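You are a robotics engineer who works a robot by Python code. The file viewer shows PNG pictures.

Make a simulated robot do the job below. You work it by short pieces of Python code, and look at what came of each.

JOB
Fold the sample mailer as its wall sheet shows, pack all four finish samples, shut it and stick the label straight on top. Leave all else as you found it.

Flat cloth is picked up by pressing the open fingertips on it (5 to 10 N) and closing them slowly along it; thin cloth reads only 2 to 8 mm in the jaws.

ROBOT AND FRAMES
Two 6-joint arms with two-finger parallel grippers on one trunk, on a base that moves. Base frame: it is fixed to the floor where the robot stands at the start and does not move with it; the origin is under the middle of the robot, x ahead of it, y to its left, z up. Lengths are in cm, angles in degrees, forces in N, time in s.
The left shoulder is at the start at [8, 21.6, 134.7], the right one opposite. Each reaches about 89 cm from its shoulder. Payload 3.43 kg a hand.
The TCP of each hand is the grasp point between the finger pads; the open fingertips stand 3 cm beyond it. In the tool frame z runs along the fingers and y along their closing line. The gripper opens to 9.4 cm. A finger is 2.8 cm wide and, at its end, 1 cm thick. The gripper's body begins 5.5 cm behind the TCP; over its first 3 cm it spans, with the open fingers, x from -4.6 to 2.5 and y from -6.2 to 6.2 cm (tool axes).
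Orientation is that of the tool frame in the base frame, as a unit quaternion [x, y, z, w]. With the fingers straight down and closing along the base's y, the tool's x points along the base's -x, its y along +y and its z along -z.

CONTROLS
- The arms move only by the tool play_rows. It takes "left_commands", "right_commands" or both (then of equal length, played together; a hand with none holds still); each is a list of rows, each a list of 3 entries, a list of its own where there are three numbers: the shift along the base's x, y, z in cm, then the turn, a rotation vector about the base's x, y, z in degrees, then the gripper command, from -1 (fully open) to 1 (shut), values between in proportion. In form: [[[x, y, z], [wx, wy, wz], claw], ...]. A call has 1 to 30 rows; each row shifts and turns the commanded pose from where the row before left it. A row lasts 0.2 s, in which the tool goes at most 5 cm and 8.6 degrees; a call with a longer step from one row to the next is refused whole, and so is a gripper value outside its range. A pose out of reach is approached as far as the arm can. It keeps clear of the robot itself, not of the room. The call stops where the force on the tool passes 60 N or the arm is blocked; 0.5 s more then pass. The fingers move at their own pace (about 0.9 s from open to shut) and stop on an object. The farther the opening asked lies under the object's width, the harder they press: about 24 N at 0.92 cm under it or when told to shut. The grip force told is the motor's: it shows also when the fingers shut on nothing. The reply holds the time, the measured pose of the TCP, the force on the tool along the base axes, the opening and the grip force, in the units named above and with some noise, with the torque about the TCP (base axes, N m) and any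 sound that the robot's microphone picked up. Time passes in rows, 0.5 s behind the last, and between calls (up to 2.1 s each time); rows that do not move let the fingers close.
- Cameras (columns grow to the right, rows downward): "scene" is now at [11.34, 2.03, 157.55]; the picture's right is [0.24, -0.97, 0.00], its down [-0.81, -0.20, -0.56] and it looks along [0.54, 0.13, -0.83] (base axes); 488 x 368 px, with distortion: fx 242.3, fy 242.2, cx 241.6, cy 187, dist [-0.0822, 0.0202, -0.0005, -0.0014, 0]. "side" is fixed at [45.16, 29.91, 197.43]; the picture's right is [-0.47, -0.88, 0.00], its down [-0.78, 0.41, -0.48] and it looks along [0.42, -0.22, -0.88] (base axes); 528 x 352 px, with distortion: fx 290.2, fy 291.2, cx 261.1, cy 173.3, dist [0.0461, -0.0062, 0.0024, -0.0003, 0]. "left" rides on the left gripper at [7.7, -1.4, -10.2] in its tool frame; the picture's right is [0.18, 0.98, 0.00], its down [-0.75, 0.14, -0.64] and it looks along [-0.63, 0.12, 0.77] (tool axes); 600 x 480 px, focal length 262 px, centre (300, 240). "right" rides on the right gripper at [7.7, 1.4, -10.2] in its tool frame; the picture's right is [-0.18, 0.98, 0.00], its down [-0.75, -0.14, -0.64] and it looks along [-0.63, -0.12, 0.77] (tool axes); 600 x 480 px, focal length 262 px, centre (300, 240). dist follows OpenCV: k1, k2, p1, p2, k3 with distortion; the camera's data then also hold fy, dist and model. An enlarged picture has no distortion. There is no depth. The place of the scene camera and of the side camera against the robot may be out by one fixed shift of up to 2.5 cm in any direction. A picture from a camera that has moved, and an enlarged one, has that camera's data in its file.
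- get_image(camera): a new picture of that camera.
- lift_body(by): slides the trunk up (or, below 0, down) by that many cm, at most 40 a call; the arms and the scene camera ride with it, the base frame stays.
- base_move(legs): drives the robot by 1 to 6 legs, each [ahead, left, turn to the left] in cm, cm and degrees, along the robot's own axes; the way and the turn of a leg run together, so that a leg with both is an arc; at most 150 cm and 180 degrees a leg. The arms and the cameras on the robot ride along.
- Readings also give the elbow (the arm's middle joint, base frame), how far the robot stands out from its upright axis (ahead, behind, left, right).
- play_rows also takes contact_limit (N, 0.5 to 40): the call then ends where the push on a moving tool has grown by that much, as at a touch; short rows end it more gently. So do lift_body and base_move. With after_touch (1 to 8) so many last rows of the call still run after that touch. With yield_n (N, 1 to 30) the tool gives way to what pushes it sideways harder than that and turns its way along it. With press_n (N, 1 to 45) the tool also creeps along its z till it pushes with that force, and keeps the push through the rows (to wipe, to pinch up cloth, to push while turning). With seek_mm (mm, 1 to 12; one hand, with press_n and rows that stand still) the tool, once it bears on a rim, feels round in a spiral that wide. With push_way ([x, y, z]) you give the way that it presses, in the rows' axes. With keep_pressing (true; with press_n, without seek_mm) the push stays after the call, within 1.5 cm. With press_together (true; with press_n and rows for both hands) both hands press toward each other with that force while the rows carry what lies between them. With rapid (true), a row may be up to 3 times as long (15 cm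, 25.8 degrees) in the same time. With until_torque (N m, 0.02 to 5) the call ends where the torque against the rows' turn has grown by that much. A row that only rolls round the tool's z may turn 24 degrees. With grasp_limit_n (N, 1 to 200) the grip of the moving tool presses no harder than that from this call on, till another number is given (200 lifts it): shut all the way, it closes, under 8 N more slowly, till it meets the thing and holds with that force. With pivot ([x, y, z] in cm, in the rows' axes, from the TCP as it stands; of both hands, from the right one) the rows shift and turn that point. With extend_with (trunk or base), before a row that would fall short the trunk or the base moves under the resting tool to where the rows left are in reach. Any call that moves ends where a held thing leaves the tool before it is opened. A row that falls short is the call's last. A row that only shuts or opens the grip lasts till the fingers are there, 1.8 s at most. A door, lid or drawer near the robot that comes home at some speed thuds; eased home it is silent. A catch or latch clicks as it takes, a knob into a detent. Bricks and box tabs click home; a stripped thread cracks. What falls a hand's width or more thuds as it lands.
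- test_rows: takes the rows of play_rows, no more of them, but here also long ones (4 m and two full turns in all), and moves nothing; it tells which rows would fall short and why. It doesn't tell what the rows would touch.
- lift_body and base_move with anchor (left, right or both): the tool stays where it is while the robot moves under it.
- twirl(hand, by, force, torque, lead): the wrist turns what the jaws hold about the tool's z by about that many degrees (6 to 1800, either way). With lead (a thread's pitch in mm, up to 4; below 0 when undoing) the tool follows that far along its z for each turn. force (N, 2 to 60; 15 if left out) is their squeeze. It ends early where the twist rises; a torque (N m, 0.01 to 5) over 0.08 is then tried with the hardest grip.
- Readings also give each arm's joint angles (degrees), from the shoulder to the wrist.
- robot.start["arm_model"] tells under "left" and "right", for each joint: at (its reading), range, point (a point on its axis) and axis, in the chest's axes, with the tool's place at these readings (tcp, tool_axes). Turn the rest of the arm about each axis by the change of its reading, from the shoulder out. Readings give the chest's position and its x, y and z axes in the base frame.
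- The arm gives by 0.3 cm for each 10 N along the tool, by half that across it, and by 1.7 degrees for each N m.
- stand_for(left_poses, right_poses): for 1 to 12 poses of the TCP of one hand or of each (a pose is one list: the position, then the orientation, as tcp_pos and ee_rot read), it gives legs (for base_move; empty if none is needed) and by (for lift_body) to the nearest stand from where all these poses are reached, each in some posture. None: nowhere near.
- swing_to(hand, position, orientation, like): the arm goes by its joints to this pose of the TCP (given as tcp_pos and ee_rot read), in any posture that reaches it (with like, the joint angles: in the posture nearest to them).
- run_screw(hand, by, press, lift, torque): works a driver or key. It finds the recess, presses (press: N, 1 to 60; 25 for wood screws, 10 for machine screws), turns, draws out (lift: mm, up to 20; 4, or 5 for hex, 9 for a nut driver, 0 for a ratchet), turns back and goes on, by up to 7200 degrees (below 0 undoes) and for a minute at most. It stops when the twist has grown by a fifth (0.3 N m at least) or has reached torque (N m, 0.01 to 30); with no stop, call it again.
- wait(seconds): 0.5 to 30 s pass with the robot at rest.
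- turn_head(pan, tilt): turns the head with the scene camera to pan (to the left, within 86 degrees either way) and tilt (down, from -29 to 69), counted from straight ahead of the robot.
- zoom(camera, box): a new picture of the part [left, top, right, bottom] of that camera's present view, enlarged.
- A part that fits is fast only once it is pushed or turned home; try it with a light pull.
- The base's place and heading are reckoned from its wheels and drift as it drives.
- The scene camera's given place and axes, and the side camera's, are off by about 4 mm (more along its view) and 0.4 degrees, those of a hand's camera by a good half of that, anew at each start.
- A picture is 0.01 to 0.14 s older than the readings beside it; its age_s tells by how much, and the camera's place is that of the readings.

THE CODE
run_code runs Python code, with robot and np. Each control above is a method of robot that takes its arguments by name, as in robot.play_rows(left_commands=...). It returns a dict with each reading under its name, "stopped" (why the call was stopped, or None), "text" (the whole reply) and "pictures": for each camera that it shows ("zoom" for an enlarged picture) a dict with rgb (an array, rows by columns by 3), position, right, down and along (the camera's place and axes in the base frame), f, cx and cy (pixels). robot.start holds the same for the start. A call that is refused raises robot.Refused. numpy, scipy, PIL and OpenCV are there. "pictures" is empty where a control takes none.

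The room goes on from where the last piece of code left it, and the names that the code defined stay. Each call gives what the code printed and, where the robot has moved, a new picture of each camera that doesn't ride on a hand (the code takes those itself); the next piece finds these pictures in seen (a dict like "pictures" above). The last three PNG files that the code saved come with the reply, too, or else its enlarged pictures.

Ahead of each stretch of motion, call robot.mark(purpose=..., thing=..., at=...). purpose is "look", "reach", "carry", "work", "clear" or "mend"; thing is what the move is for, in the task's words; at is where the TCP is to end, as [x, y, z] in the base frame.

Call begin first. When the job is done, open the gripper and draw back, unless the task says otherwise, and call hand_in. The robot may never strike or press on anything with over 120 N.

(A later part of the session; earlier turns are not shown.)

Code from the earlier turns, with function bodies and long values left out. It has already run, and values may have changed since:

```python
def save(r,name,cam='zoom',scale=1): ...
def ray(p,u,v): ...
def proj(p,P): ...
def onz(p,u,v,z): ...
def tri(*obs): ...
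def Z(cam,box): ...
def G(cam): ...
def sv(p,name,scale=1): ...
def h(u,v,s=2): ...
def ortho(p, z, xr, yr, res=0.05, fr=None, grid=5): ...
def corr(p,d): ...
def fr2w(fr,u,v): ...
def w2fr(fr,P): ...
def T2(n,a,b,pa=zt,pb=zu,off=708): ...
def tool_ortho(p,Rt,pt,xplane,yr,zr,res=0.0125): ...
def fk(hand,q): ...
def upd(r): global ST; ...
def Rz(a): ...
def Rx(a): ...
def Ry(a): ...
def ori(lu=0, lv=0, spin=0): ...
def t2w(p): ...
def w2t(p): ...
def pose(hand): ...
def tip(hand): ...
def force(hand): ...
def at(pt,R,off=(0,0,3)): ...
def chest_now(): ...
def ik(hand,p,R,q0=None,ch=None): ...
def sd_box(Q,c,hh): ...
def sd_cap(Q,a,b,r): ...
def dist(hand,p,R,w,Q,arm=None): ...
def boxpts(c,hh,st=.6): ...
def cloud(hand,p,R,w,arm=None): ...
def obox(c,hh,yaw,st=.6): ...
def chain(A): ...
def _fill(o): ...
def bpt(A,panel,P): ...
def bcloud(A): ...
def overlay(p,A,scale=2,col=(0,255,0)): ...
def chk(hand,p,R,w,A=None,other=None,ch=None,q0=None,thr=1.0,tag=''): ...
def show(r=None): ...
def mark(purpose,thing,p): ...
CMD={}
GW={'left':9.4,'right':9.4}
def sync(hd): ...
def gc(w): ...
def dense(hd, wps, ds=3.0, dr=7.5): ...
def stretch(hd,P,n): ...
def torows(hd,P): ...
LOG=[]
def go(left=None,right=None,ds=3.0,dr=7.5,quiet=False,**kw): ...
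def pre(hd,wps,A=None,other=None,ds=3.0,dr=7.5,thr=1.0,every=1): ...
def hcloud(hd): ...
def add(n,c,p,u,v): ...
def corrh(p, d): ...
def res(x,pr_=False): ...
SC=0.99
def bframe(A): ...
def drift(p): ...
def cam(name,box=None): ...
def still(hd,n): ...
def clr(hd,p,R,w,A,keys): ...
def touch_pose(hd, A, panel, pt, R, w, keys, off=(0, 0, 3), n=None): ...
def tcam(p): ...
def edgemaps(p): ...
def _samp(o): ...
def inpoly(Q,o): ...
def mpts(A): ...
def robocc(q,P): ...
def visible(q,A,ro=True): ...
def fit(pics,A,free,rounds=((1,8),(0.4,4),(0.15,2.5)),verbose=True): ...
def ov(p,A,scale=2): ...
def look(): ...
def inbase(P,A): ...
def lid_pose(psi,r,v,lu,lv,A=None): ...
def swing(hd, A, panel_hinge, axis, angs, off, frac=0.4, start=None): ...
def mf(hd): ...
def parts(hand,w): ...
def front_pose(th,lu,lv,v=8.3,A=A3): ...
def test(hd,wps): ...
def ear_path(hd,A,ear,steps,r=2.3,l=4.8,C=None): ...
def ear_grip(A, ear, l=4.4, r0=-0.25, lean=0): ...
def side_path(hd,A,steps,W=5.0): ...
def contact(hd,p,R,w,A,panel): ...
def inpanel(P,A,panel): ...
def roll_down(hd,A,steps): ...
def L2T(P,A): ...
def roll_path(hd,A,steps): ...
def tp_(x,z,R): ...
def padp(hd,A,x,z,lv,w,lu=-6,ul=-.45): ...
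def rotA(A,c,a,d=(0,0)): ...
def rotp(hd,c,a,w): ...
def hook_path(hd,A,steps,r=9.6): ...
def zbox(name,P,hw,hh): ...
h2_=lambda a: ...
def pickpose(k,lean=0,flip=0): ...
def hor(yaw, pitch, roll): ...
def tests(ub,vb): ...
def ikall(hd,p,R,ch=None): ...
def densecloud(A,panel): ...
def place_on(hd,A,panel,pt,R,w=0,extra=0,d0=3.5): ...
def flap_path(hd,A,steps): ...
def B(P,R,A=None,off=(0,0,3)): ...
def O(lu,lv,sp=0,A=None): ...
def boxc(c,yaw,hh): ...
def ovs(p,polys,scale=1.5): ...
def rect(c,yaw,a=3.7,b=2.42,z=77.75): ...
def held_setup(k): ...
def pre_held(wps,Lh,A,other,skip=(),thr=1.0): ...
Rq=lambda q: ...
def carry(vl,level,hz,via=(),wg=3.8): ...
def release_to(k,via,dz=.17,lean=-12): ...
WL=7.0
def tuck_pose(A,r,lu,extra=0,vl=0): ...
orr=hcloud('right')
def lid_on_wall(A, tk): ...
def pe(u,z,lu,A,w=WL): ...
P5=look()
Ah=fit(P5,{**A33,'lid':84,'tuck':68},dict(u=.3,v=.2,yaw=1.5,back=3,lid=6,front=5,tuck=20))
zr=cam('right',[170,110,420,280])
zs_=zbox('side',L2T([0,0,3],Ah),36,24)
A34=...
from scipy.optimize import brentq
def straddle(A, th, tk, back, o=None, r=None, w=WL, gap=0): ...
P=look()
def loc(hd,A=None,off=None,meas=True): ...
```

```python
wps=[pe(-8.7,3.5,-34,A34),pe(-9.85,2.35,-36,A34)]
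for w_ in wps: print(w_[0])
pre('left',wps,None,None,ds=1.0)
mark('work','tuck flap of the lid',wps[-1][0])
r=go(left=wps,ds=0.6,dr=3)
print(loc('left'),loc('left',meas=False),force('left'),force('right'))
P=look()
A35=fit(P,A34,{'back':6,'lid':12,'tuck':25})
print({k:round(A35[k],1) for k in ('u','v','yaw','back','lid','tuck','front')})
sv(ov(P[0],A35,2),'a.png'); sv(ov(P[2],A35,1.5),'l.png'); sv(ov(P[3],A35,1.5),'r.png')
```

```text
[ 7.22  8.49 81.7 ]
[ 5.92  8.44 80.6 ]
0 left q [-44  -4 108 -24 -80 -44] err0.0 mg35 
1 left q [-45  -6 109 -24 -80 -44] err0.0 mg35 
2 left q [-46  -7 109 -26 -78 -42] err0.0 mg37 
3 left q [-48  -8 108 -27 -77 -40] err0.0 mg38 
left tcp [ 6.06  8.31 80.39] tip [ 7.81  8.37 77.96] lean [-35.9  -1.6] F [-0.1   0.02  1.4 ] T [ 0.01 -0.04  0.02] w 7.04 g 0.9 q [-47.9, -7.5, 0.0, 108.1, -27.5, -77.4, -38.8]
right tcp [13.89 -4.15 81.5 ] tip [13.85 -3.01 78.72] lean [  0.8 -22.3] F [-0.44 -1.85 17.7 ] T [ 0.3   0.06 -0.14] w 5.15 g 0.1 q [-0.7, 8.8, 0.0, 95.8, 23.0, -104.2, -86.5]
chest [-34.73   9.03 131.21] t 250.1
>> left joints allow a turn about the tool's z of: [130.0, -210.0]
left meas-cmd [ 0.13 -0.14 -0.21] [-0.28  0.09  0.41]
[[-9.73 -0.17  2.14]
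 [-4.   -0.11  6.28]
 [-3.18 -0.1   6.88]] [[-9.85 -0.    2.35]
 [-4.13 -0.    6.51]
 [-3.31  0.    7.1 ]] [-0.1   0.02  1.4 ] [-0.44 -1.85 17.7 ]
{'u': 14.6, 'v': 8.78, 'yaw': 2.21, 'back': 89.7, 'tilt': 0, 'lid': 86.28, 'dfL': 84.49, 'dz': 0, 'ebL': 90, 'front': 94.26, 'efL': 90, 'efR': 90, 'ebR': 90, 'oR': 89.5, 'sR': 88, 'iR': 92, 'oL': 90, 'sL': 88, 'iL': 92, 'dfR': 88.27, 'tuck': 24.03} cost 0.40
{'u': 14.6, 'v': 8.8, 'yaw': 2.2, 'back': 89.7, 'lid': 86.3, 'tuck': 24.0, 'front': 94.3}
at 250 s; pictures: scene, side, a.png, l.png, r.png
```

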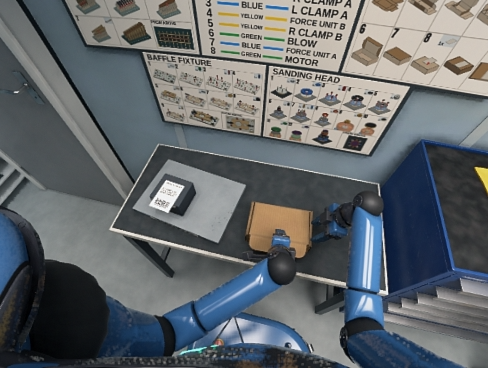

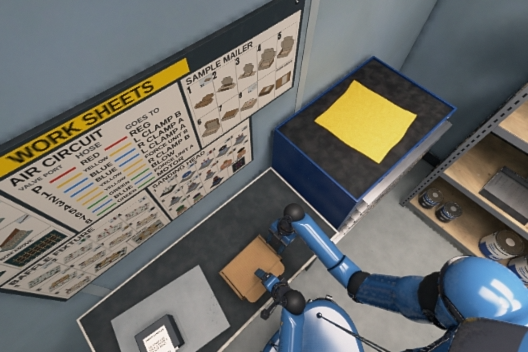

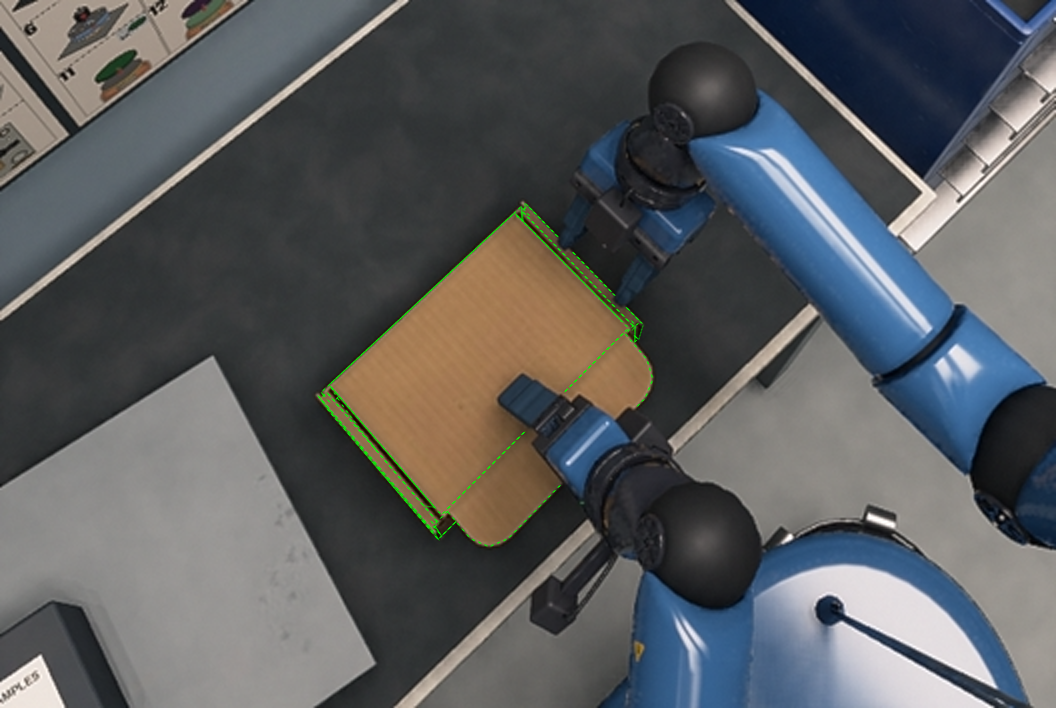

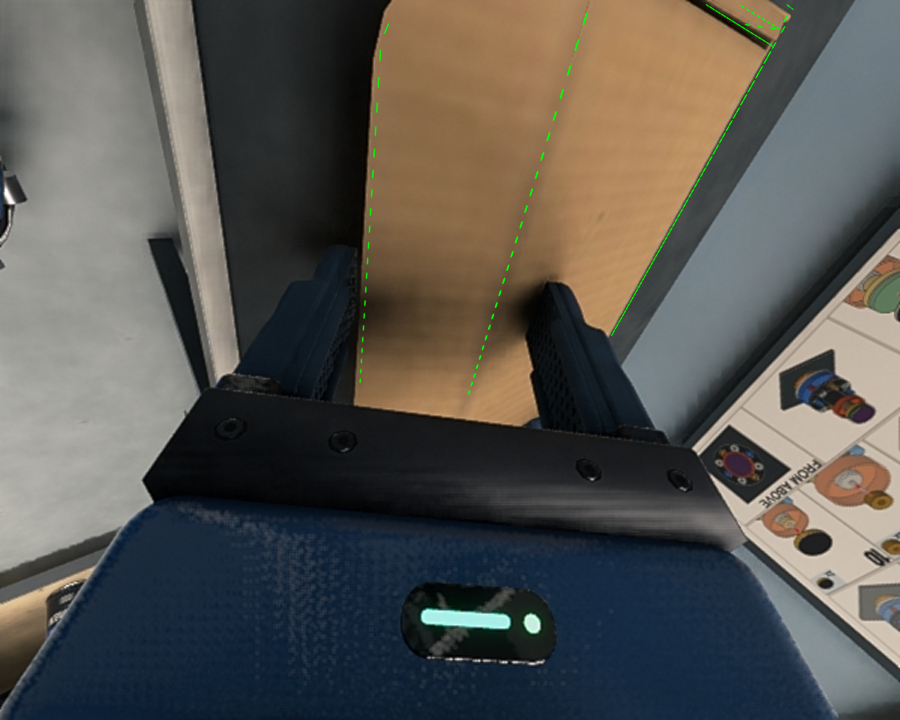

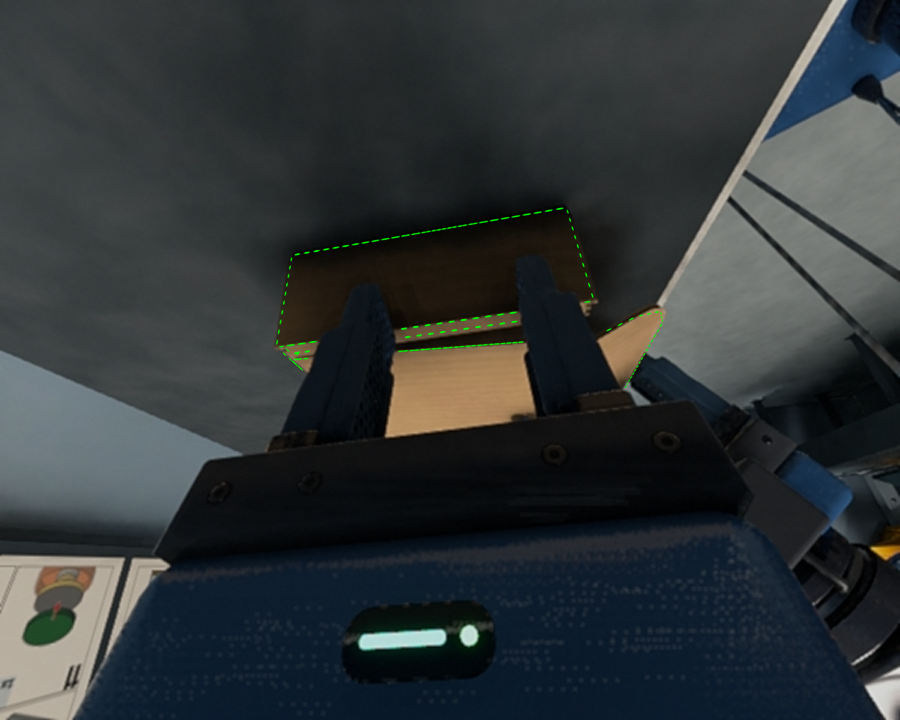

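```python
def edge_loc(A,th,tk,back):
    Ab={**A,'back':back,'lid':th-back,'tuck':tk}
    return inbase(bpt(Ab,'tuck',[30,0,-.1]),A)[[0,2]]*SC, inbase(bpt(Ab,'tuck',[25.25,0,-.1]),A)[[0,2]]*SC
for w_ in (7,8.5):
    print('w',w_)
    for th,tk,bk,o in [(174,24,89,.8),(171,38,87,1.1),(166,52,85.5,1.4),(160,65,84,1.5),(153,80,84,1.5),(149,93,84,1.3),(148,104,84,1.0)]:
        wp,Ab,t,lam=straddle(A35,th,tk,bk,o=o,w=w_); e,c=edge_loc(A35,th,tk,bk)
        rt=t+w_*np.array([np.cos(np.radians(lam)),np.sin(np.radians(lam))])
        print((th,tk,o),'tcp',wp[0],'tip',t,'lam %.1f'%lam,'edge',e,'slope %.0f'%(tk-(180-th)),'rear',rt,'from crease %.1f'%np.linalg.norm(rt-c))
    for th,tk,bk,r_ in [(152,105,84,4.3),(156,105,84,3.4),(160,104,84,3.25),(163.5,102,84,3.15)]:
        wp,Ab,t,lam=straddle(A35,th,tk,bk,r=r_,w=w_); e,c=edge_loc(A35,th,tk,bk)
        rt=t+w_*np.array([np.cos(np.radians(lam)),np.sin(np.radians(lam))])
        print((th,tk,r_),'tcp',wp[0],'tip',t,'lam %.1f'%lam,'edge',e,'slope %.0f'%(tk-(180-th)),'rear',rt,'from crease %.1f'%np.linalg.norm(rt-c))
print(edge_loc(A35,176,24,89.7))
```

```text
w 7
(174, 24, 0.8) tcp [ 6.72  8.47 82.23] tip [-10.51   4.62] lam 16.3 edge [-10.63   5.34] slope 18 rear [-3.79  6.59] from crease 2.4
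(171, 38, 1.1) tcp [ 7.01  8.49 82.13] tip [-9.65  4.21] lam 24.2 edge [-10.01   5.17] slope 29 rear [-3.27  7.09] from crease 2.7
(166, 52, 1.4) tcp [ 7.65  8.51 82.53] tip [-8.66  4.47] lam 28.9 edge [-9.25  5.65] slope 38 rear [-2.53  7.86] from crease 3.1
(160, 65, 1.5) tcp [ 8.59  8.55 83.3 ] tip [-7.69  5.24] lam 29.2 edge [-8.34  6.5 ] slope 45 rear [-1.58  8.66] from crease 3.6
(153, 80, 1.5) tcp [ 9.85  8.6  84.19] tip [-6.63  6.23] lam 26.3 edge [-7.22  7.51] slope 53 rear [-0.35  9.32] from crease 4.5
(149, 93, 1.3) tcp [11.04  8.64 84.56] tip [-5.74  6.75] lam 21.9 edge [-6.17  7.89] slope 62 rear [0.75 9.36] from crease 5.4
(148, 104, 1.0) tcp [12.03  8.68 84.5 ] tip [-5.05  6.86] lam 17.6 edge [-5.3   7.75] slope 72 rear [1.62 8.98] from crease 6.4
(152, 105, 4.3) tcp [12.31  8.69 84.59] tip [-5.32  7.35] lam 9.2 edge [-5.36  6.85] slope 77 rear [1.59 8.48] from crease 6.6
(156, 105, 3.4) tcp [12.61  8.7  84.36] tip [-5.28  7.36] lam 4.8 edge [-5.44  5.96] slope 81 rear [1.69 7.95] from crease 6.9
(160, 104, 3.25) tcp [12.29  8.69 83.79] tip [-5.43  6.63] lam 7.6 edge [-5.54  5.09] slope 84 rear [1.5  7.56] from crease 6.9
(163.5, 102, 3.15) tcp [11.96  8.68 83.27] tip [-5.59  5.96] lam 10.4 edge [-5.66  4.32] slope 86 rear [1.29 7.23] from crease 6.8
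w 8.5
(174, 24, 0.8) tcp [ 7.66  8.51 82.19] tip [-10.56   4.61] lam 12.4 edge [-10.63   5.34] slope 18 rear [-2.26  6.43] from crease 3.9
(171, 38, 1.1) tcp [ 8.04  8.53 82.1 ] tip [-9.76  4.17] lam 18.3 edge [-10.01   5.17] slope 29 rear [-1.69  6.84] from crease 4.3
(166, 52, 1.4) tcp [ 8.74  8.55 82.46] tip [-8.83  4.39] lam 21.1 edge [-9.25  5.65] slope 38 rear [-0.9   7.45] from crease 4.8
(160, 65, 1.5) tcp [ 9.74  8.59 83.15] tip [-7.91  5.14] lam 20.0 edge [-8.34  6.5 ] slope 45 rear [0.08 8.05] from crease 5.4
(153, 80, 1.5) tcp [11.05  8.64 83.92] tip [-6.88  6.13] lam 16.1 edge [-7.22  7.51] slope 53 rear [1.29 8.49] from crease 6.3
(149, 93, 1.3) tcp [12.25  8.69 84.2 ] tip [-5.97  6.68] lam 11.6 edge [-6.17  7.89] slope 62 rear [2.36 8.4 ] from crease 7.3
(148, 104, 1.0) tcp [13.23  8.73 84.1 ] tip [-5.22  6.83] lam 7.9 edge [-5.3   7.75] slope 72 rear [3.2  7.99] from crease 8.2
(152, 105, 4.3) tcp [13.49  8.74 84.21] tip [-5.32  7.35] lam 1.9 edge [-5.36  6.85] slope 77 rear [3.18 7.63] from crease 8.4
(156, 105, 3.4) tcp [13.65  8.74 84.03] tip [-5.28  7.36] lam -0.6 edge [-5.44  5.96] slope 81 rear [3.22 7.27] from crease 8.6
(160, 104, 3.25) tcp [13.34  8.73 83.53] tip [-5.43  6.63] lam 2.4 edge [-5.54  5.09] slope 84 rear [3.06 6.99] from crease 8.6
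(163.5, 102, 3.15) tcp [13.01  8.72 83.08] tip [-5.59  5.96] lam 5.4 edge [-5.66  4.32] slope 86 rear [2.87 6.76] from crease 8.5
(array([-10.68,   4.74]), array([-6.26,  6.34]))
at 250 s; pictures: none, as the robot has not moved
```

```python
S=lambda th,tk,bk,o=None,r=None,w=8.5,A=None: straddle(A35 if A is None else A,th,tk,bk,o=o,r=r,w=w)[0]
wps=[pe(-11.1,4.35,-14,A35,8.5),S(174,24,89,.8),S(171,38,87,1.1),S(166,52,85.5,1.4)]
wps=[wps[0]+(1.0,)]+[x+(0.45,) for x in wps[1:]]
for w_ in wps: print(w_[0])
pre('left',wps,None,orr if not callable(orr) else None,ds=0.6,dr=5)
mark('work','tuck flap of the lid',wps[-1][0])
r=go(left=wps,ds=0.6,dr=5)
print(loc('left'),loc('left',meas=False),force('left'),force('right'))
P=look()
A36=fit(P,{**A35,'back':87,'lid':80,'tuck':48},{'back':6,'lid':12,'tuck':25})
print({k:round(A36[k],1) for k in ('u','v','yaw','back','lid','tuck','front')})
sv(ov(P[0],A36,2),'a.png'); sv(ov(P[2],A36,1.5),'l.png'); sv(ov(P[3],A36,1.5),'r.png')
```

```text
[ 7.01  8.49 82.04]
[ 7.66  8.51 82.19]
[ 8.04  8.53 82.1 ]
[ 8.74  8.55 82.46]
0 left q [-46  -6 109 -23 -81 -43] err0.0 mg34 
1 left q [-43  -4 109 -19 -85 -46] err0.0 mg30 
2 left q [-41  -2 109 -15 -90 -48] err0.0 mg25 
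3 left q [-40   0 108 -12 -94 -50] err0.0 mg21 
4 left q [-38   2 106  -9 -98 -52] err0.0 mg17 
5 left q [-37   3 106  -8 -99 -53] err0.0 mg16 
6 left q [-37   4 105  -8 -99 -53] err0.0 mg16 
7 left q [-37   3 106 -10 -97 -53] err0.0 mg18 
8 left q [-38   2 107 -12 -94 -52] err0.0 mg21 
9 left q [-38   1 107 -13 -93 -52] err0.0 mg22 
10 left q [-38   1 107 -14 -92 -52] err0.0 mg23 
left tcp [ 8.5   8.43 82.4 ] tip [ 9.54  8.47 79.59] lean [-20.2  -0.8] F [-5.53  0.51  0.3 ] T [0.01 0.25 0.  ] w 8.64 g 2.8 q [-38.7, 1.7, 0.0, 106.5, -12.9, -92.8, -51.4]
right tcp [13.89 -4.15 81.5 ] tip [13.84 -3.02 78.72] lean [  1.1 -22.1] F [ 1.22 -3.48 17.5 ] T [ 0.3   0.08 -0.09] w 5.15 g 0.1 q [-0.7, 8.9, 0.0, 95.7, 23.0, -104.1, -86.6]
chest [-34.78   9.03 131.21] t 252.6
>> left joints allow a turn about the tool's z of: [120.0, -220.0]
left meas-cmd [-0.24 -0.12 -0.06] [-0.04  0.88  0.03]
[[-9.15 -0.12  4.37]
 [-1.09 -0.11  7.34]
 [-0.14 -0.11  7.69]] [[-8.83  0.    4.39]
 [-0.82  0.    7.48]
 [ 0.12  0.    7.84]] [-5.53  0.51  0.3 ] [ 1.22 -3.48 17.5 ]
{'u': 14.6, 'v': 8.78, 'yaw': 2.21, 'back': 88.28, 'tilt': 0, 'lid': 80.79, 'dfL': 84.49, 'dz': 0, 'ebL': 90, 'front': 94.26, 'efL': 90, 'efR': 90, 'ebR': 90, 'oR': 89.5, 'sR': 88, 'iR': 92, 'oL': 90, 'sL': 88, 'iL': 92, 'dfR': 88.27, 'tuck': 53.69} cost 0.36
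{'u': 14.6, 'v': 8.8, 'yaw': 2.2, 'back': 88.3, 'lid': 80.8, 'tuck': 53.7, 'front': 94.3}
at 253 s; pictures: scene, side, a.png, l.png, r.png
```

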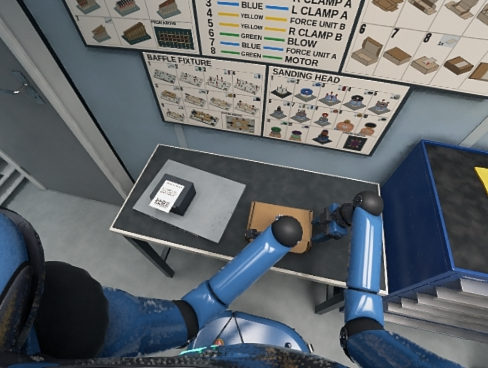

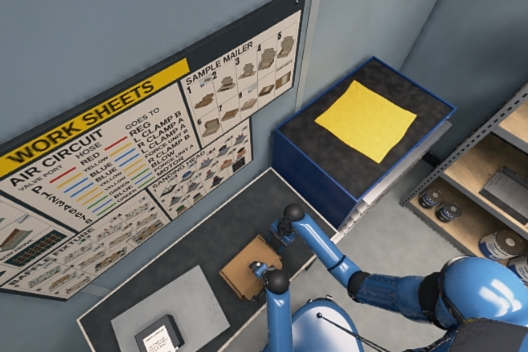

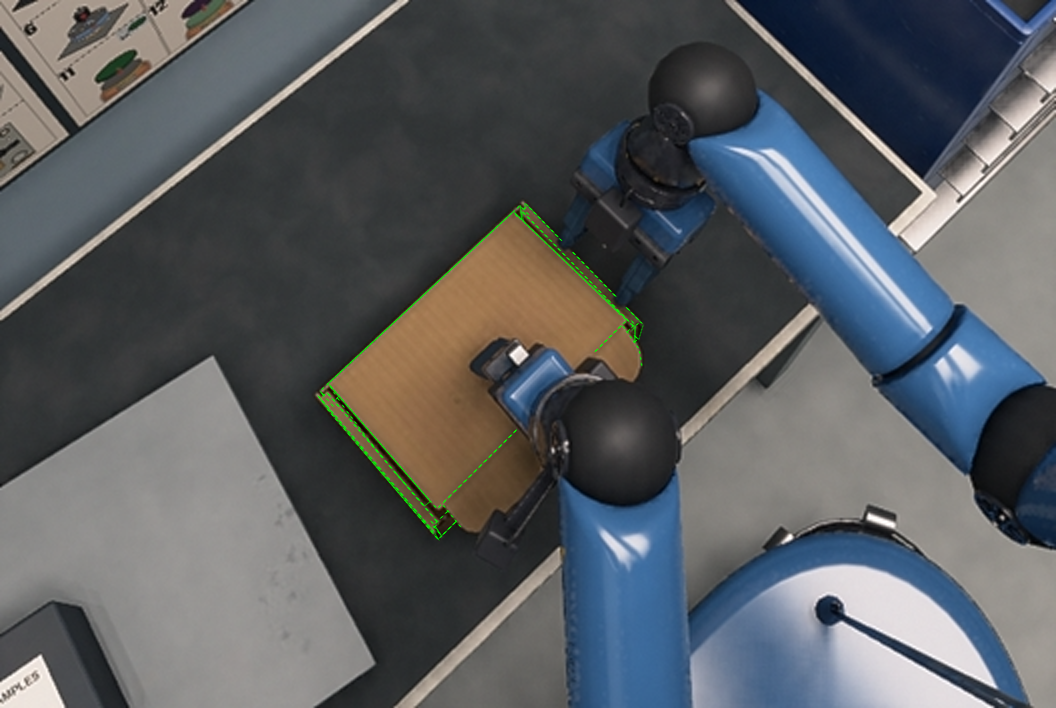

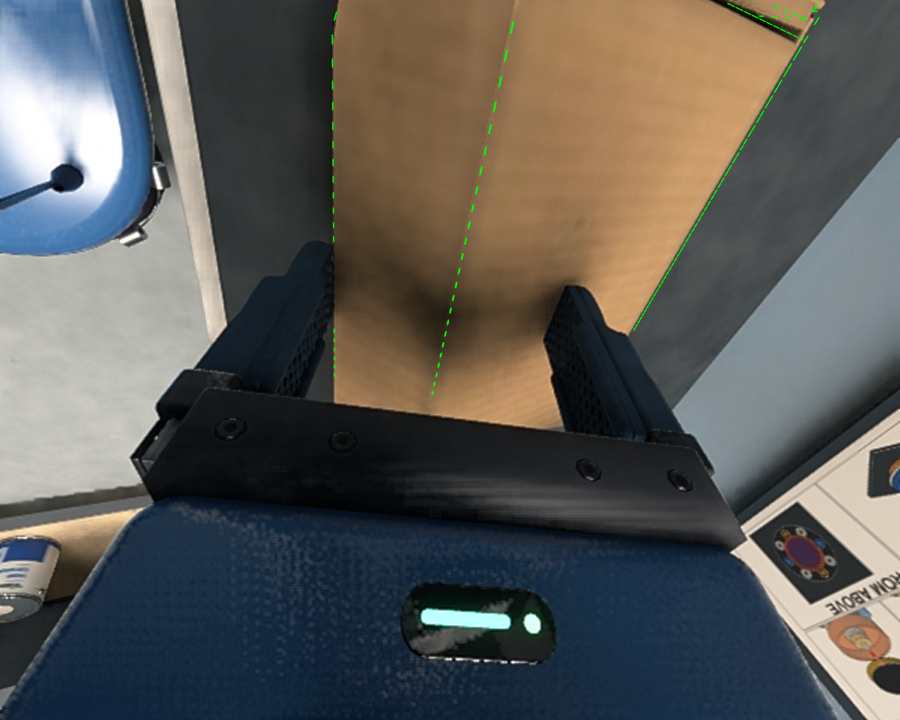

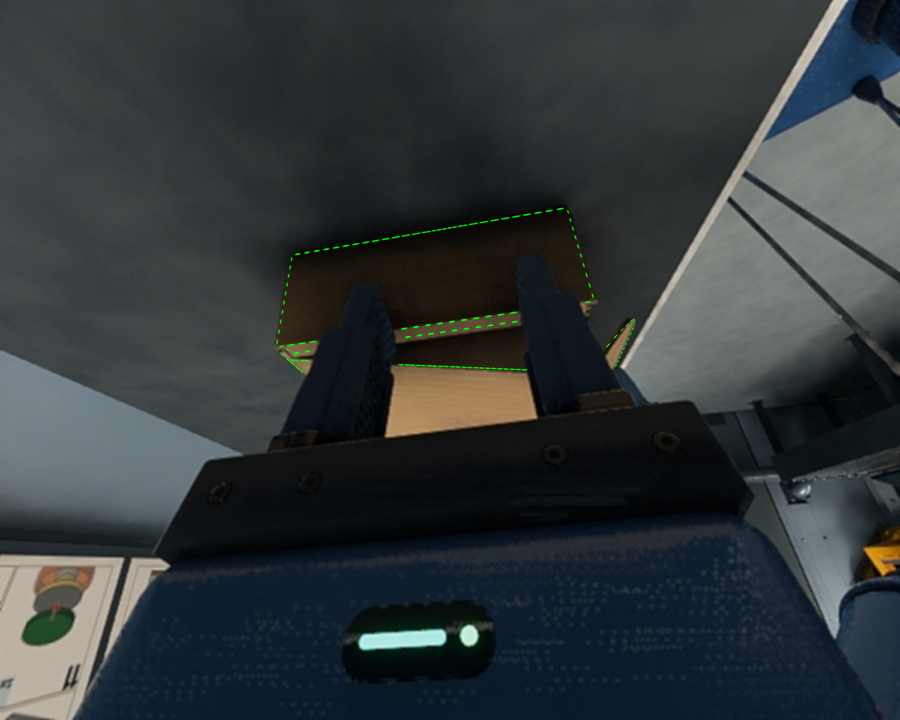

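```python
print(edge_loc(A36,A36['back']+A36['lid'],A36['tuck'],A36['back']))
wps=[S(160,65,84,1.4),S(153,80,84,1.4),S(149,93,84,1.3),S(148.5,103,84,1.1)]
for w_ in wps: print(w_[0])
pre('left',wps,None,orr,ds=0.6,dr=5,every=2)
mark('work','tuck flap of the lid',wps[-1][0])
r=go(left=wps,ds=0.6,dr=5)
print(loc('left'),loc('left',meas=False),force('left'),force('right'))
P=look()
A37=fit(P,{**A36,'back':87,'lid':65,'tuck':100},{'back':6,'lid':12,'tuck':25})
print({k:round(A37[k],1) for k in ('u','v','yaw','back','lid','tuck','front')},edge_loc(A37,A37['back']+A37['lid'],A37['tuck'],A37['back']))
sv(ov(P[0],A37,2),'a.png'); sv(ov(P[2],A37,1.5),'l.png'); sv(ov(P[3],A37,1.5),'r.png')
```

```text
(array([-9.41,  4.68]), array([-5.96,  7.88]))
[ 9.74  8.59 83.21]
[11.05  8.64 83.98]
[12.25  8.69 84.2 ]
[13.09  8.72 84.01]
0 left q [-38   2 107 -13 -93 -52] err0.0 mg22 
2 left q [-37   4 106 -12 -94 -53] err0.0 mg21 
4 left q [-35   6 105 -10 -97 -55] err0.0 mg18 
6 left q [-34   8 103  -8 -99 -56] err0.0 mg16 
8 left q [ -32   11  100   -7 -101  -57] err0.0 mg14 
10 left q [ -31   13   97   -5 -103  -58] err0.0 mg12 
left tcp [13.09  8.51 83.98] tip [13.53  8.52 81.01] lean [-8.4 -0.2] F [-3.61 -0.88  0.8 ] T [-0.05  0.14  0.02] w 8.6 g 1.7 q [-31.2, 12.9, 0.0, 97.2, -4.6, -103.0, -57.8]
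right tcp [13.9  -4.15 81.5 ] tip [13.85 -3.01 78.73] lean [  0.9 -22.4] F [-0.42 -2.16 17.2 ] T [ 0.37 -0.01 -0.13] w 5.15 g 0.1 q [-0.7, 8.8, 0.0, 95.7, 23.0, -104.1, -86.6]
chest [-34.75   9.01 131.21] t 255.1
>> left joints allow a turn about the tool's z of: [110.0, -230.0]
left meas-cmd [-0.   -0.21 -0.03] [-0.14  0.73  0.15]
[[-5.34 -0.23  6.67]
 [ 3.15 -0.21  7.92]
 [ 4.15 -0.2   8.07]] [[-5.28 -0.    6.65]
 [ 3.2   0.    8.01]
 [ 4.19  0.    8.17]] [-3.61 -0.88  0.8 ] [-0.42 -2.16 17.2 ]
{'u': 14.6, 'v': 8.78, 'yaw': 2.21, 'back': 83.96, 'tilt': 0, 'lid': 67.2, 'dfL': 84.49, 'dz': 0, 'ebL': 90, 'front': 94.26, 'efL': 90, 'efR': 90, 'ebR': 90, 'oR': 89.5, 'sR': 88, 'iR': 92, 'oL': 90, 'sL': 88, 'iL': 92, 'dfR': 88.27, 'tuck': 100.85} cost 0.41
{'u': 14.6, 'v': 8.8, 'yaw': 2.2, 'back': 84.0, 'lid': 67.2, 'tuck': 100.8, 'front': 94.3} (array([-5.66,  7.13]), array([-4.21, 11.6 ]))
at 255 s; pictures: scene, side, a.png, l.png, r.png
```

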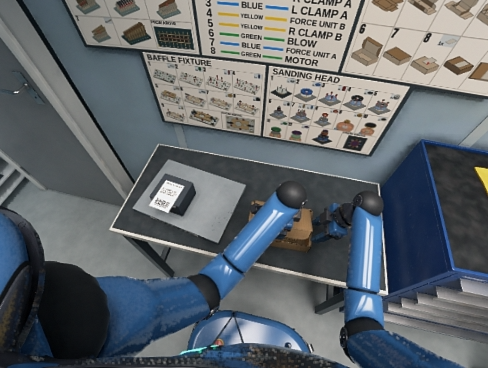

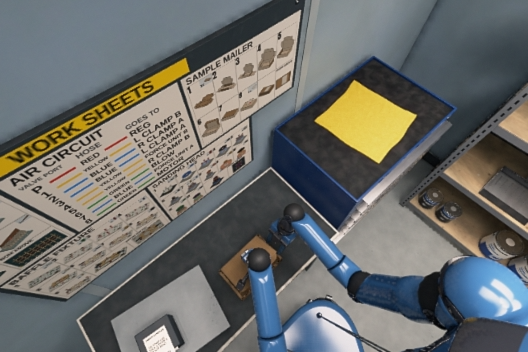

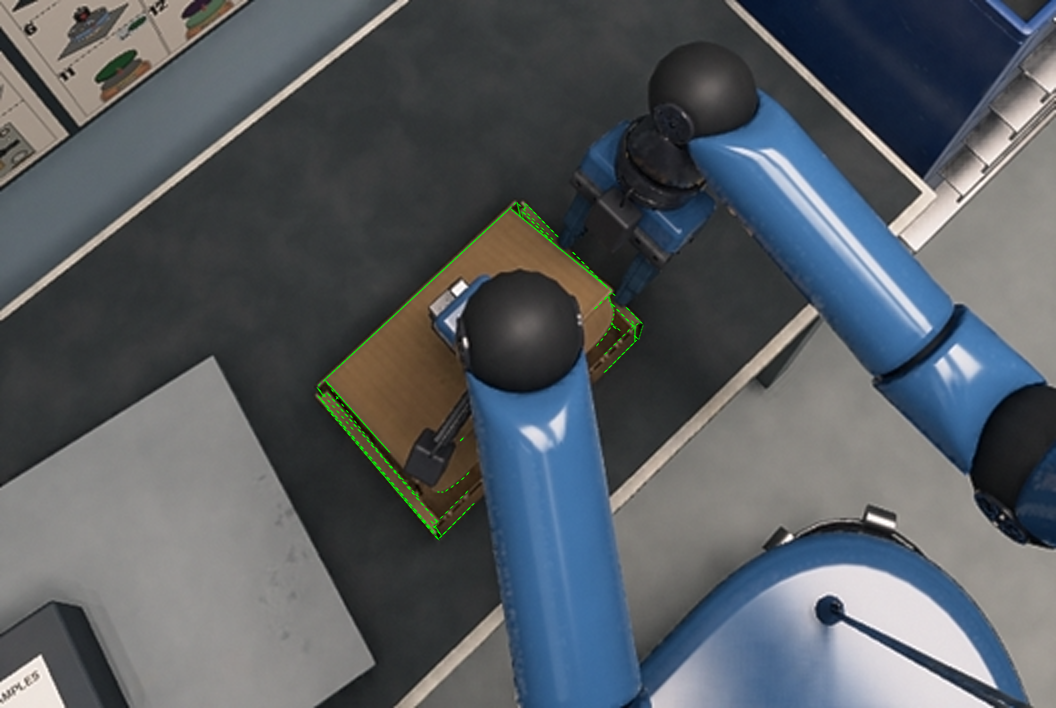

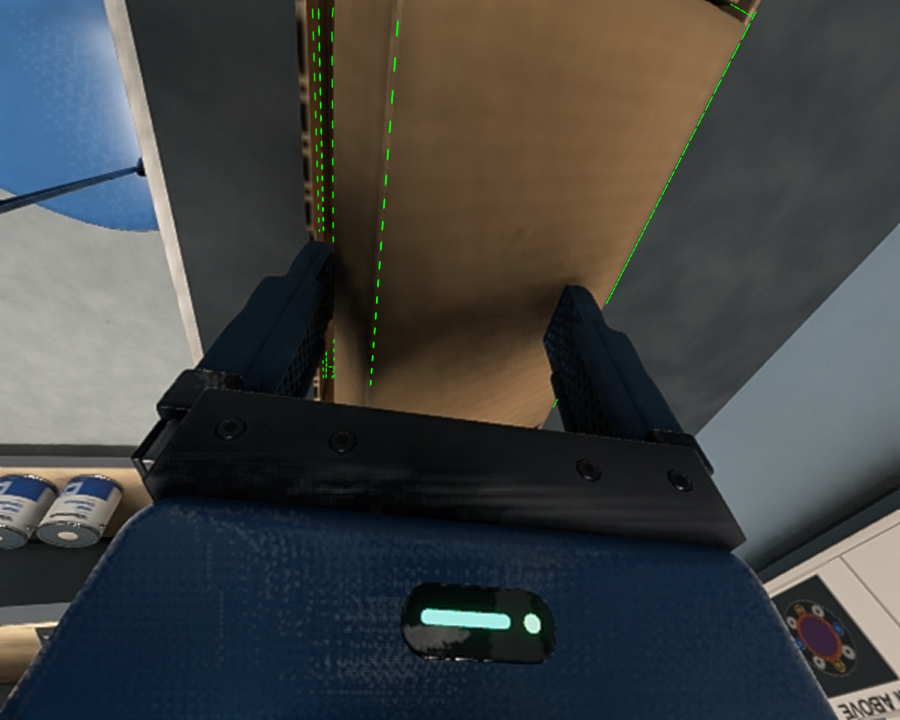

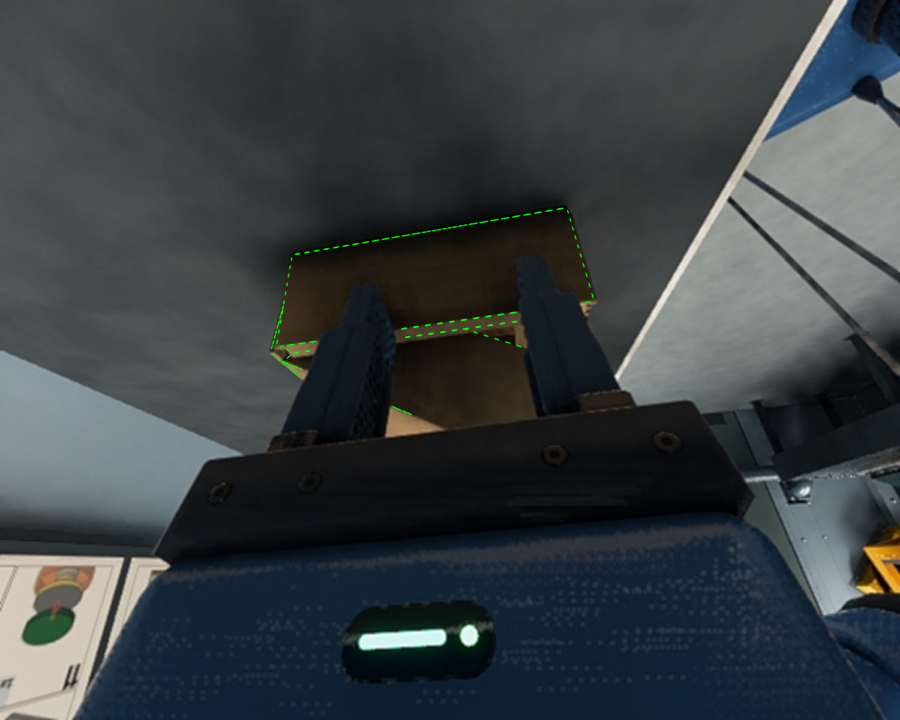

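```python
def tips(A,th,back,uf,zf,w,press=0):
    # front pad edge at (uf,zf); rear tip on the lid's face
    Ab={**A,'back':back,'lid':th-back}; L=lambda pn,x:inbase(bpt(Ab,pn,x),A)[[0,2]]*SC
    a,b=L('lid',[13,0,-.1+press]),L('lid',[25,0,-.1+press]); n=np.array([b[1]-a[1],a[0]-b[0]]); n/=np.linalg.norm(n)
    t=np.array([uf,zf])*SC
    f=lambda lam:min((t+np.array([np.cos(lam),np.sin(lam)])*k-a)@n for k in (w,w+.7))
    lam=brentq(f,-.6,1.1); print((th,uf,zf,w),'lam %.1f'%np.degrees(lam),'rear',t+w*np.array([np.cos(lam),np.sin(lam)]),'crease',b)
    return pe(uf,zf,-np.degrees(lam),A,w)
wps=[tips(A37,154,84,-5.3,6.1,8.5),tips(A37,159,84,-5.4,6.1,8.5),tips(A37,164.5,84,-5.55,6.05,8.5)]
for w_ in wps: print(w_[0])
pre('left',wps,None,orr,ds=0.4,dr=2,every=1)
mark('work','tuck flap of the lid',wps[-1][0])
r=go(left=wps,ds=0.4,dr=2)
print(loc('left'),loc('left',meas=False),force('left'),force('right'))
P=look()
A38=fit(P,{**A37,'back':84,'lid':79,'tuck':100,'front':90},{'back':6,'lid':12,'tuck':25,'front':8})
print({k:round(A38[k],1) for k in ('u','v','yaw','back','lid','tuck','front')},edge_loc(A38,A38['back']+A38['lid'],A38['tuck'],A38['back']))
sv(ov(P[0],A38,2),'a.png'); sv(P[2]['rgb'],'l.png',1.5); sv(ov(P[3],A38,1.5),'r.png')
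```

```text
(154, -5.3, 6.1, 8.5) lam 9.4 rear [3.14 7.43] crease [-4.15 10.98]
(159, -5.4, 6.1, 8.5) lam 6.6 rear [3.1  7.01] crease [-4.6   9.97]
(164.5, -5.55, 6.05, 8.5) lam 4.1 rear [2.98 6.6 ] crease [-4.99  8.81]
[13.06  8.72 83.48]
[13.13  8.72 83.3 ]
[13.13  8.72 83.08]
0 left q [ -31   13   97   -5 -102  -58] err0.0 mg13 
1 left q [ -31   12   97   -5 -101  -58] err0.0 mg14 
2 left q [ -31   13   96   -4 -102  -58] err0.0 mg13 
3 left q [ -30   14   95   -4 -103  -58] err0.0 mg12 
4 left q [ -30   14   94   -3 -104  -59] err0.0 mg11 
5 left q [ -30   15   93   -2 -105  -59] err0.0 mg10 
left tcp [13.06  8.49 83.38] tip [13.32  8.51 80.39] lean [-4.8 -0.4] F [-4.62  0.9   7.2 ] T [ 0.05 -0.31 -0.01] w 8.62 g 1.8 q [-30.3, 14.7, 0.0, 93.9, -2.8, -104.8, -58.0]
right tcp [13.9  -4.14 81.5 ] tip [13.86 -3.01 78.72] lean [  0.8 -22.2] F [ 2.93 -2.35 16.6 ] T [ 0.31  0.1  -0.1 ] w 5.12 g 0.0 q [-0.7, 8.9, 0.0, 95.6, 22.9, -104.1, -86.6]
chest [-34.76   9.11 131.19] t 256.7
>> left joints allow a turn about the tool's z of: [110.0, -230.0]
left meas-cmd [-0.07 -0.23  0.3 ] [ 0.25 -0.73  0.14]
[[-5.58 -0.23  6.3 ]
 [ 2.97 -0.21  7.03]
 [ 3.98 -0.21  7.12]] [[-5.55  0.    6.05]
 [ 3.01  0.    6.67]
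 [ 4.02  0.    6.74]] [-4.62  0.9   7.2 ] [ 2.93 -2.35 16.6 ]
{'u': 14.6, 'v': 8.78, 'yaw': 2.21, 'back': 83.31, 'tilt': 0, 'lid': 76.39, 'dfL': 84.49, 'dz': 0, 'ebL': 90, 'front': 90.3, 'efL': 90, 'efR': 90, 'ebR': 90, 'oR': 89.5, 'sR': 88, 'iR': 92, 'oL': 90, 'sL': 88, 'iL': 92, 'dfR': 88.27, 'tuck': 99.52} cost 0.39
{'u': 14.6, 'v': 8.8, 'yaw': 2.2, 'back': 83.3, 'lid': 76.4, 'tuck': 99.5, 'front': 90.3} (array([-5.84,  5.21]), array([-4.96,  9.83]))
at 257 s; pictures: scene, side, a.png, l.png, r.png
```

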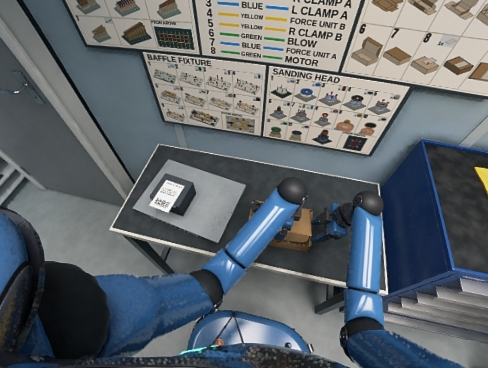

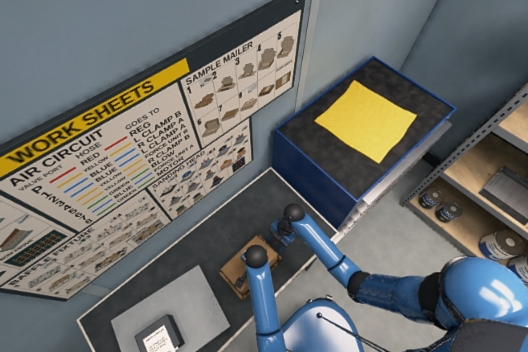

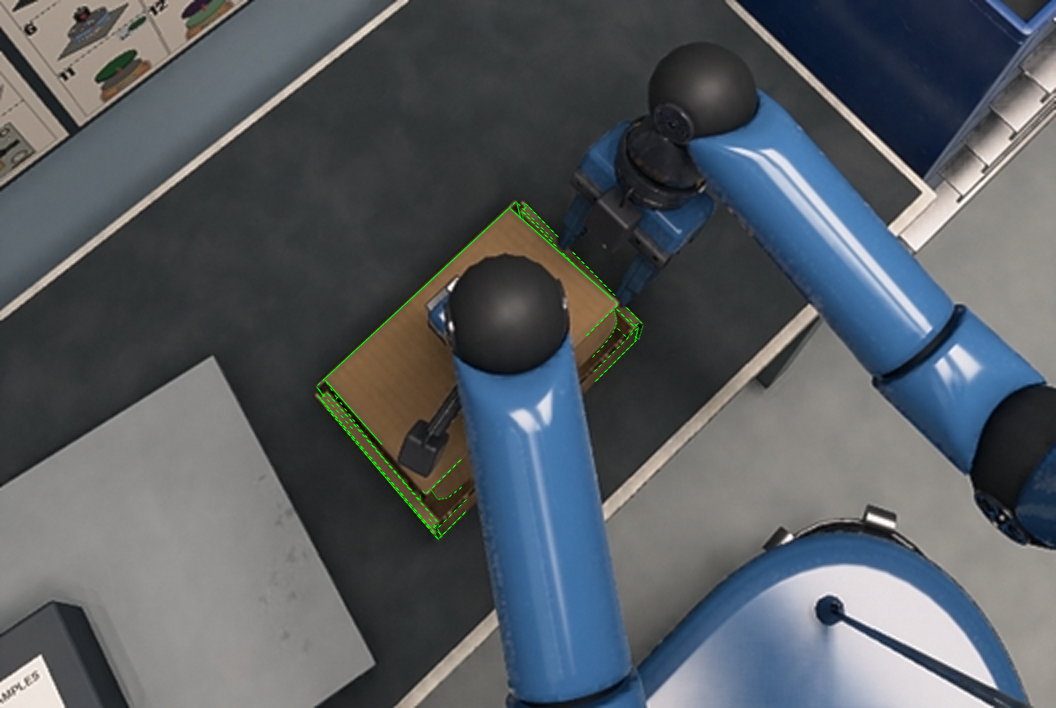

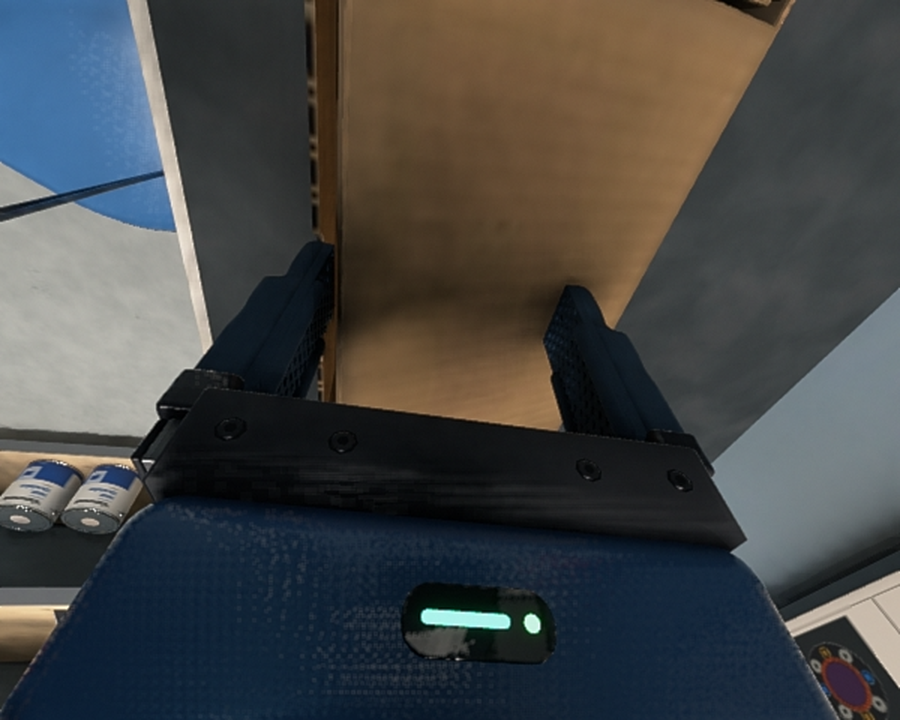

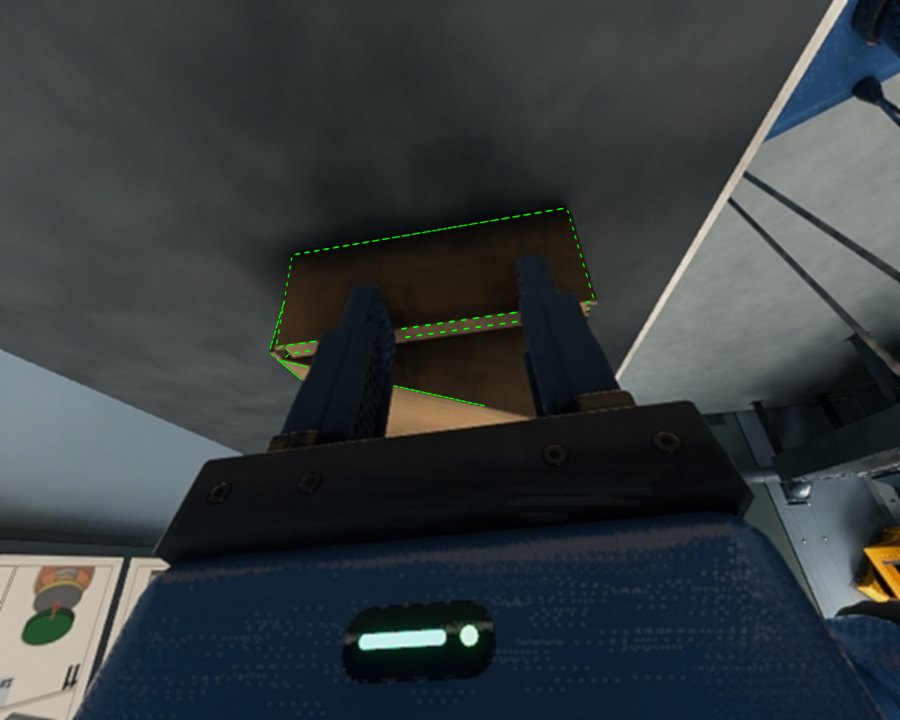

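```python
wps=[tips(A38,171.5,83.3,-5.7,5.65,8.5)]
for w_ in wps: print(w_[0])
pre('left',wps,None,orr,ds=0.25,dr=2,every=1)
mark('work','tuck flap of the lid',wps[-1][0])
r=go(left=wps,ds=0.2,dr=2)
print(loc('left'),loc('left',meas=False),force('left'),force('right'))
P=look()
A39=fit(P,{**A38,'back':83.3,'lid':82,'tuck':100,'front':90},{'back':6,'lid':12,'tuck':25,'front':8})
print({k:round(A39[k],1) for k in ('u','v','yaw','back','lid','tuck','front')},edge_loc(A39,A39['back']+A39['lid'],A39['tuck'],A39['back']))
sv(P[0]['rgb'],'a.png',2); sv(P[2]['rgb'],'l.png',1.5); sv(ov(P[3],A39,1.5),'r.png')
```

```text
(171.5, -5.7, 5.65, 8.5) lam 3.3 rear [2.84 6.08] crease [-5.26  7.29]
[13.03  8.72 82.62]
0 left q [ -30   15   93   -2 -105  -59] err0.0 mg10 
1 left q [ -30   15   92   -2 -104  -59] err0.0 mg11 
left tcp [12.9   8.47 83.17] tip [13.1   8.48 80.18] lean [-3.8 -0.3] F [-7.66 -0.63  9.5 ] T [ 0.07 -0.38  0.01] w 8.63 g 2.2 q [-30.0, 14.9, 0.0, 92.9, -2.0, -104.7, -58.1]
right tcp [13.89 -4.14 81.5 ] tip [13.85 -3.01 78.72] lean [  0.8 -22.2] F [ 2.47 -2.14 15.6 ] T [ 0.25  0.07 -0.05] w 5.12 g 0.0 q [-0.7, 8.9, 0.0, 95.6, 22.9, -104.0, -86.6]
chest [-34.78   9.09 131.19] t 257.7
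>> left joints allow a turn about the tool's z of: [110.0, -230.0]
left meas-cmd [-0.13 -0.25  0.55] [ 0.15 -0.52  0.21]
[[-5.81 -0.25  6.17]
 [ 2.76 -0.22  6.73]
 [ 3.77 -0.22  6.8 ]] [[-5.7  -0.    5.65]
 [ 2.87  0.    6.14]
 [ 3.88  0.    6.2 ]] [-7.66 -0.63  9.5 ] [ 2.47 -2.14 15.6 ]
{'u': 14.6, 'v': 8.78, 'yaw': 2.21, 'back': 84.67, 'tilt': 0, 'lid': 80.63, 'dfL': 84.49, 'dz': 0, 'ebL': 90, 'front': 91.55, 'efL': 90, 'efR': 90, 'ebR': 90, 'oR': 89.5, 'sR': 88, 'iR': 92, 'oL': 90, 'sL': 88, 'iL': 92, 'dfR': 88.27, 'tuck': 100.14} cost 0.41
{'u': 14.6, 'v': 8.8, 'yaw': 2.2, 'back': 84.7, 'lid': 80.6, 'tuck': 100.1, 'front': 91.5} (array([-5.84,  3.93]), array([-5.46,  8.62]))
at 258 s; pictures: scene, side, a.png, l.png, r.png
```

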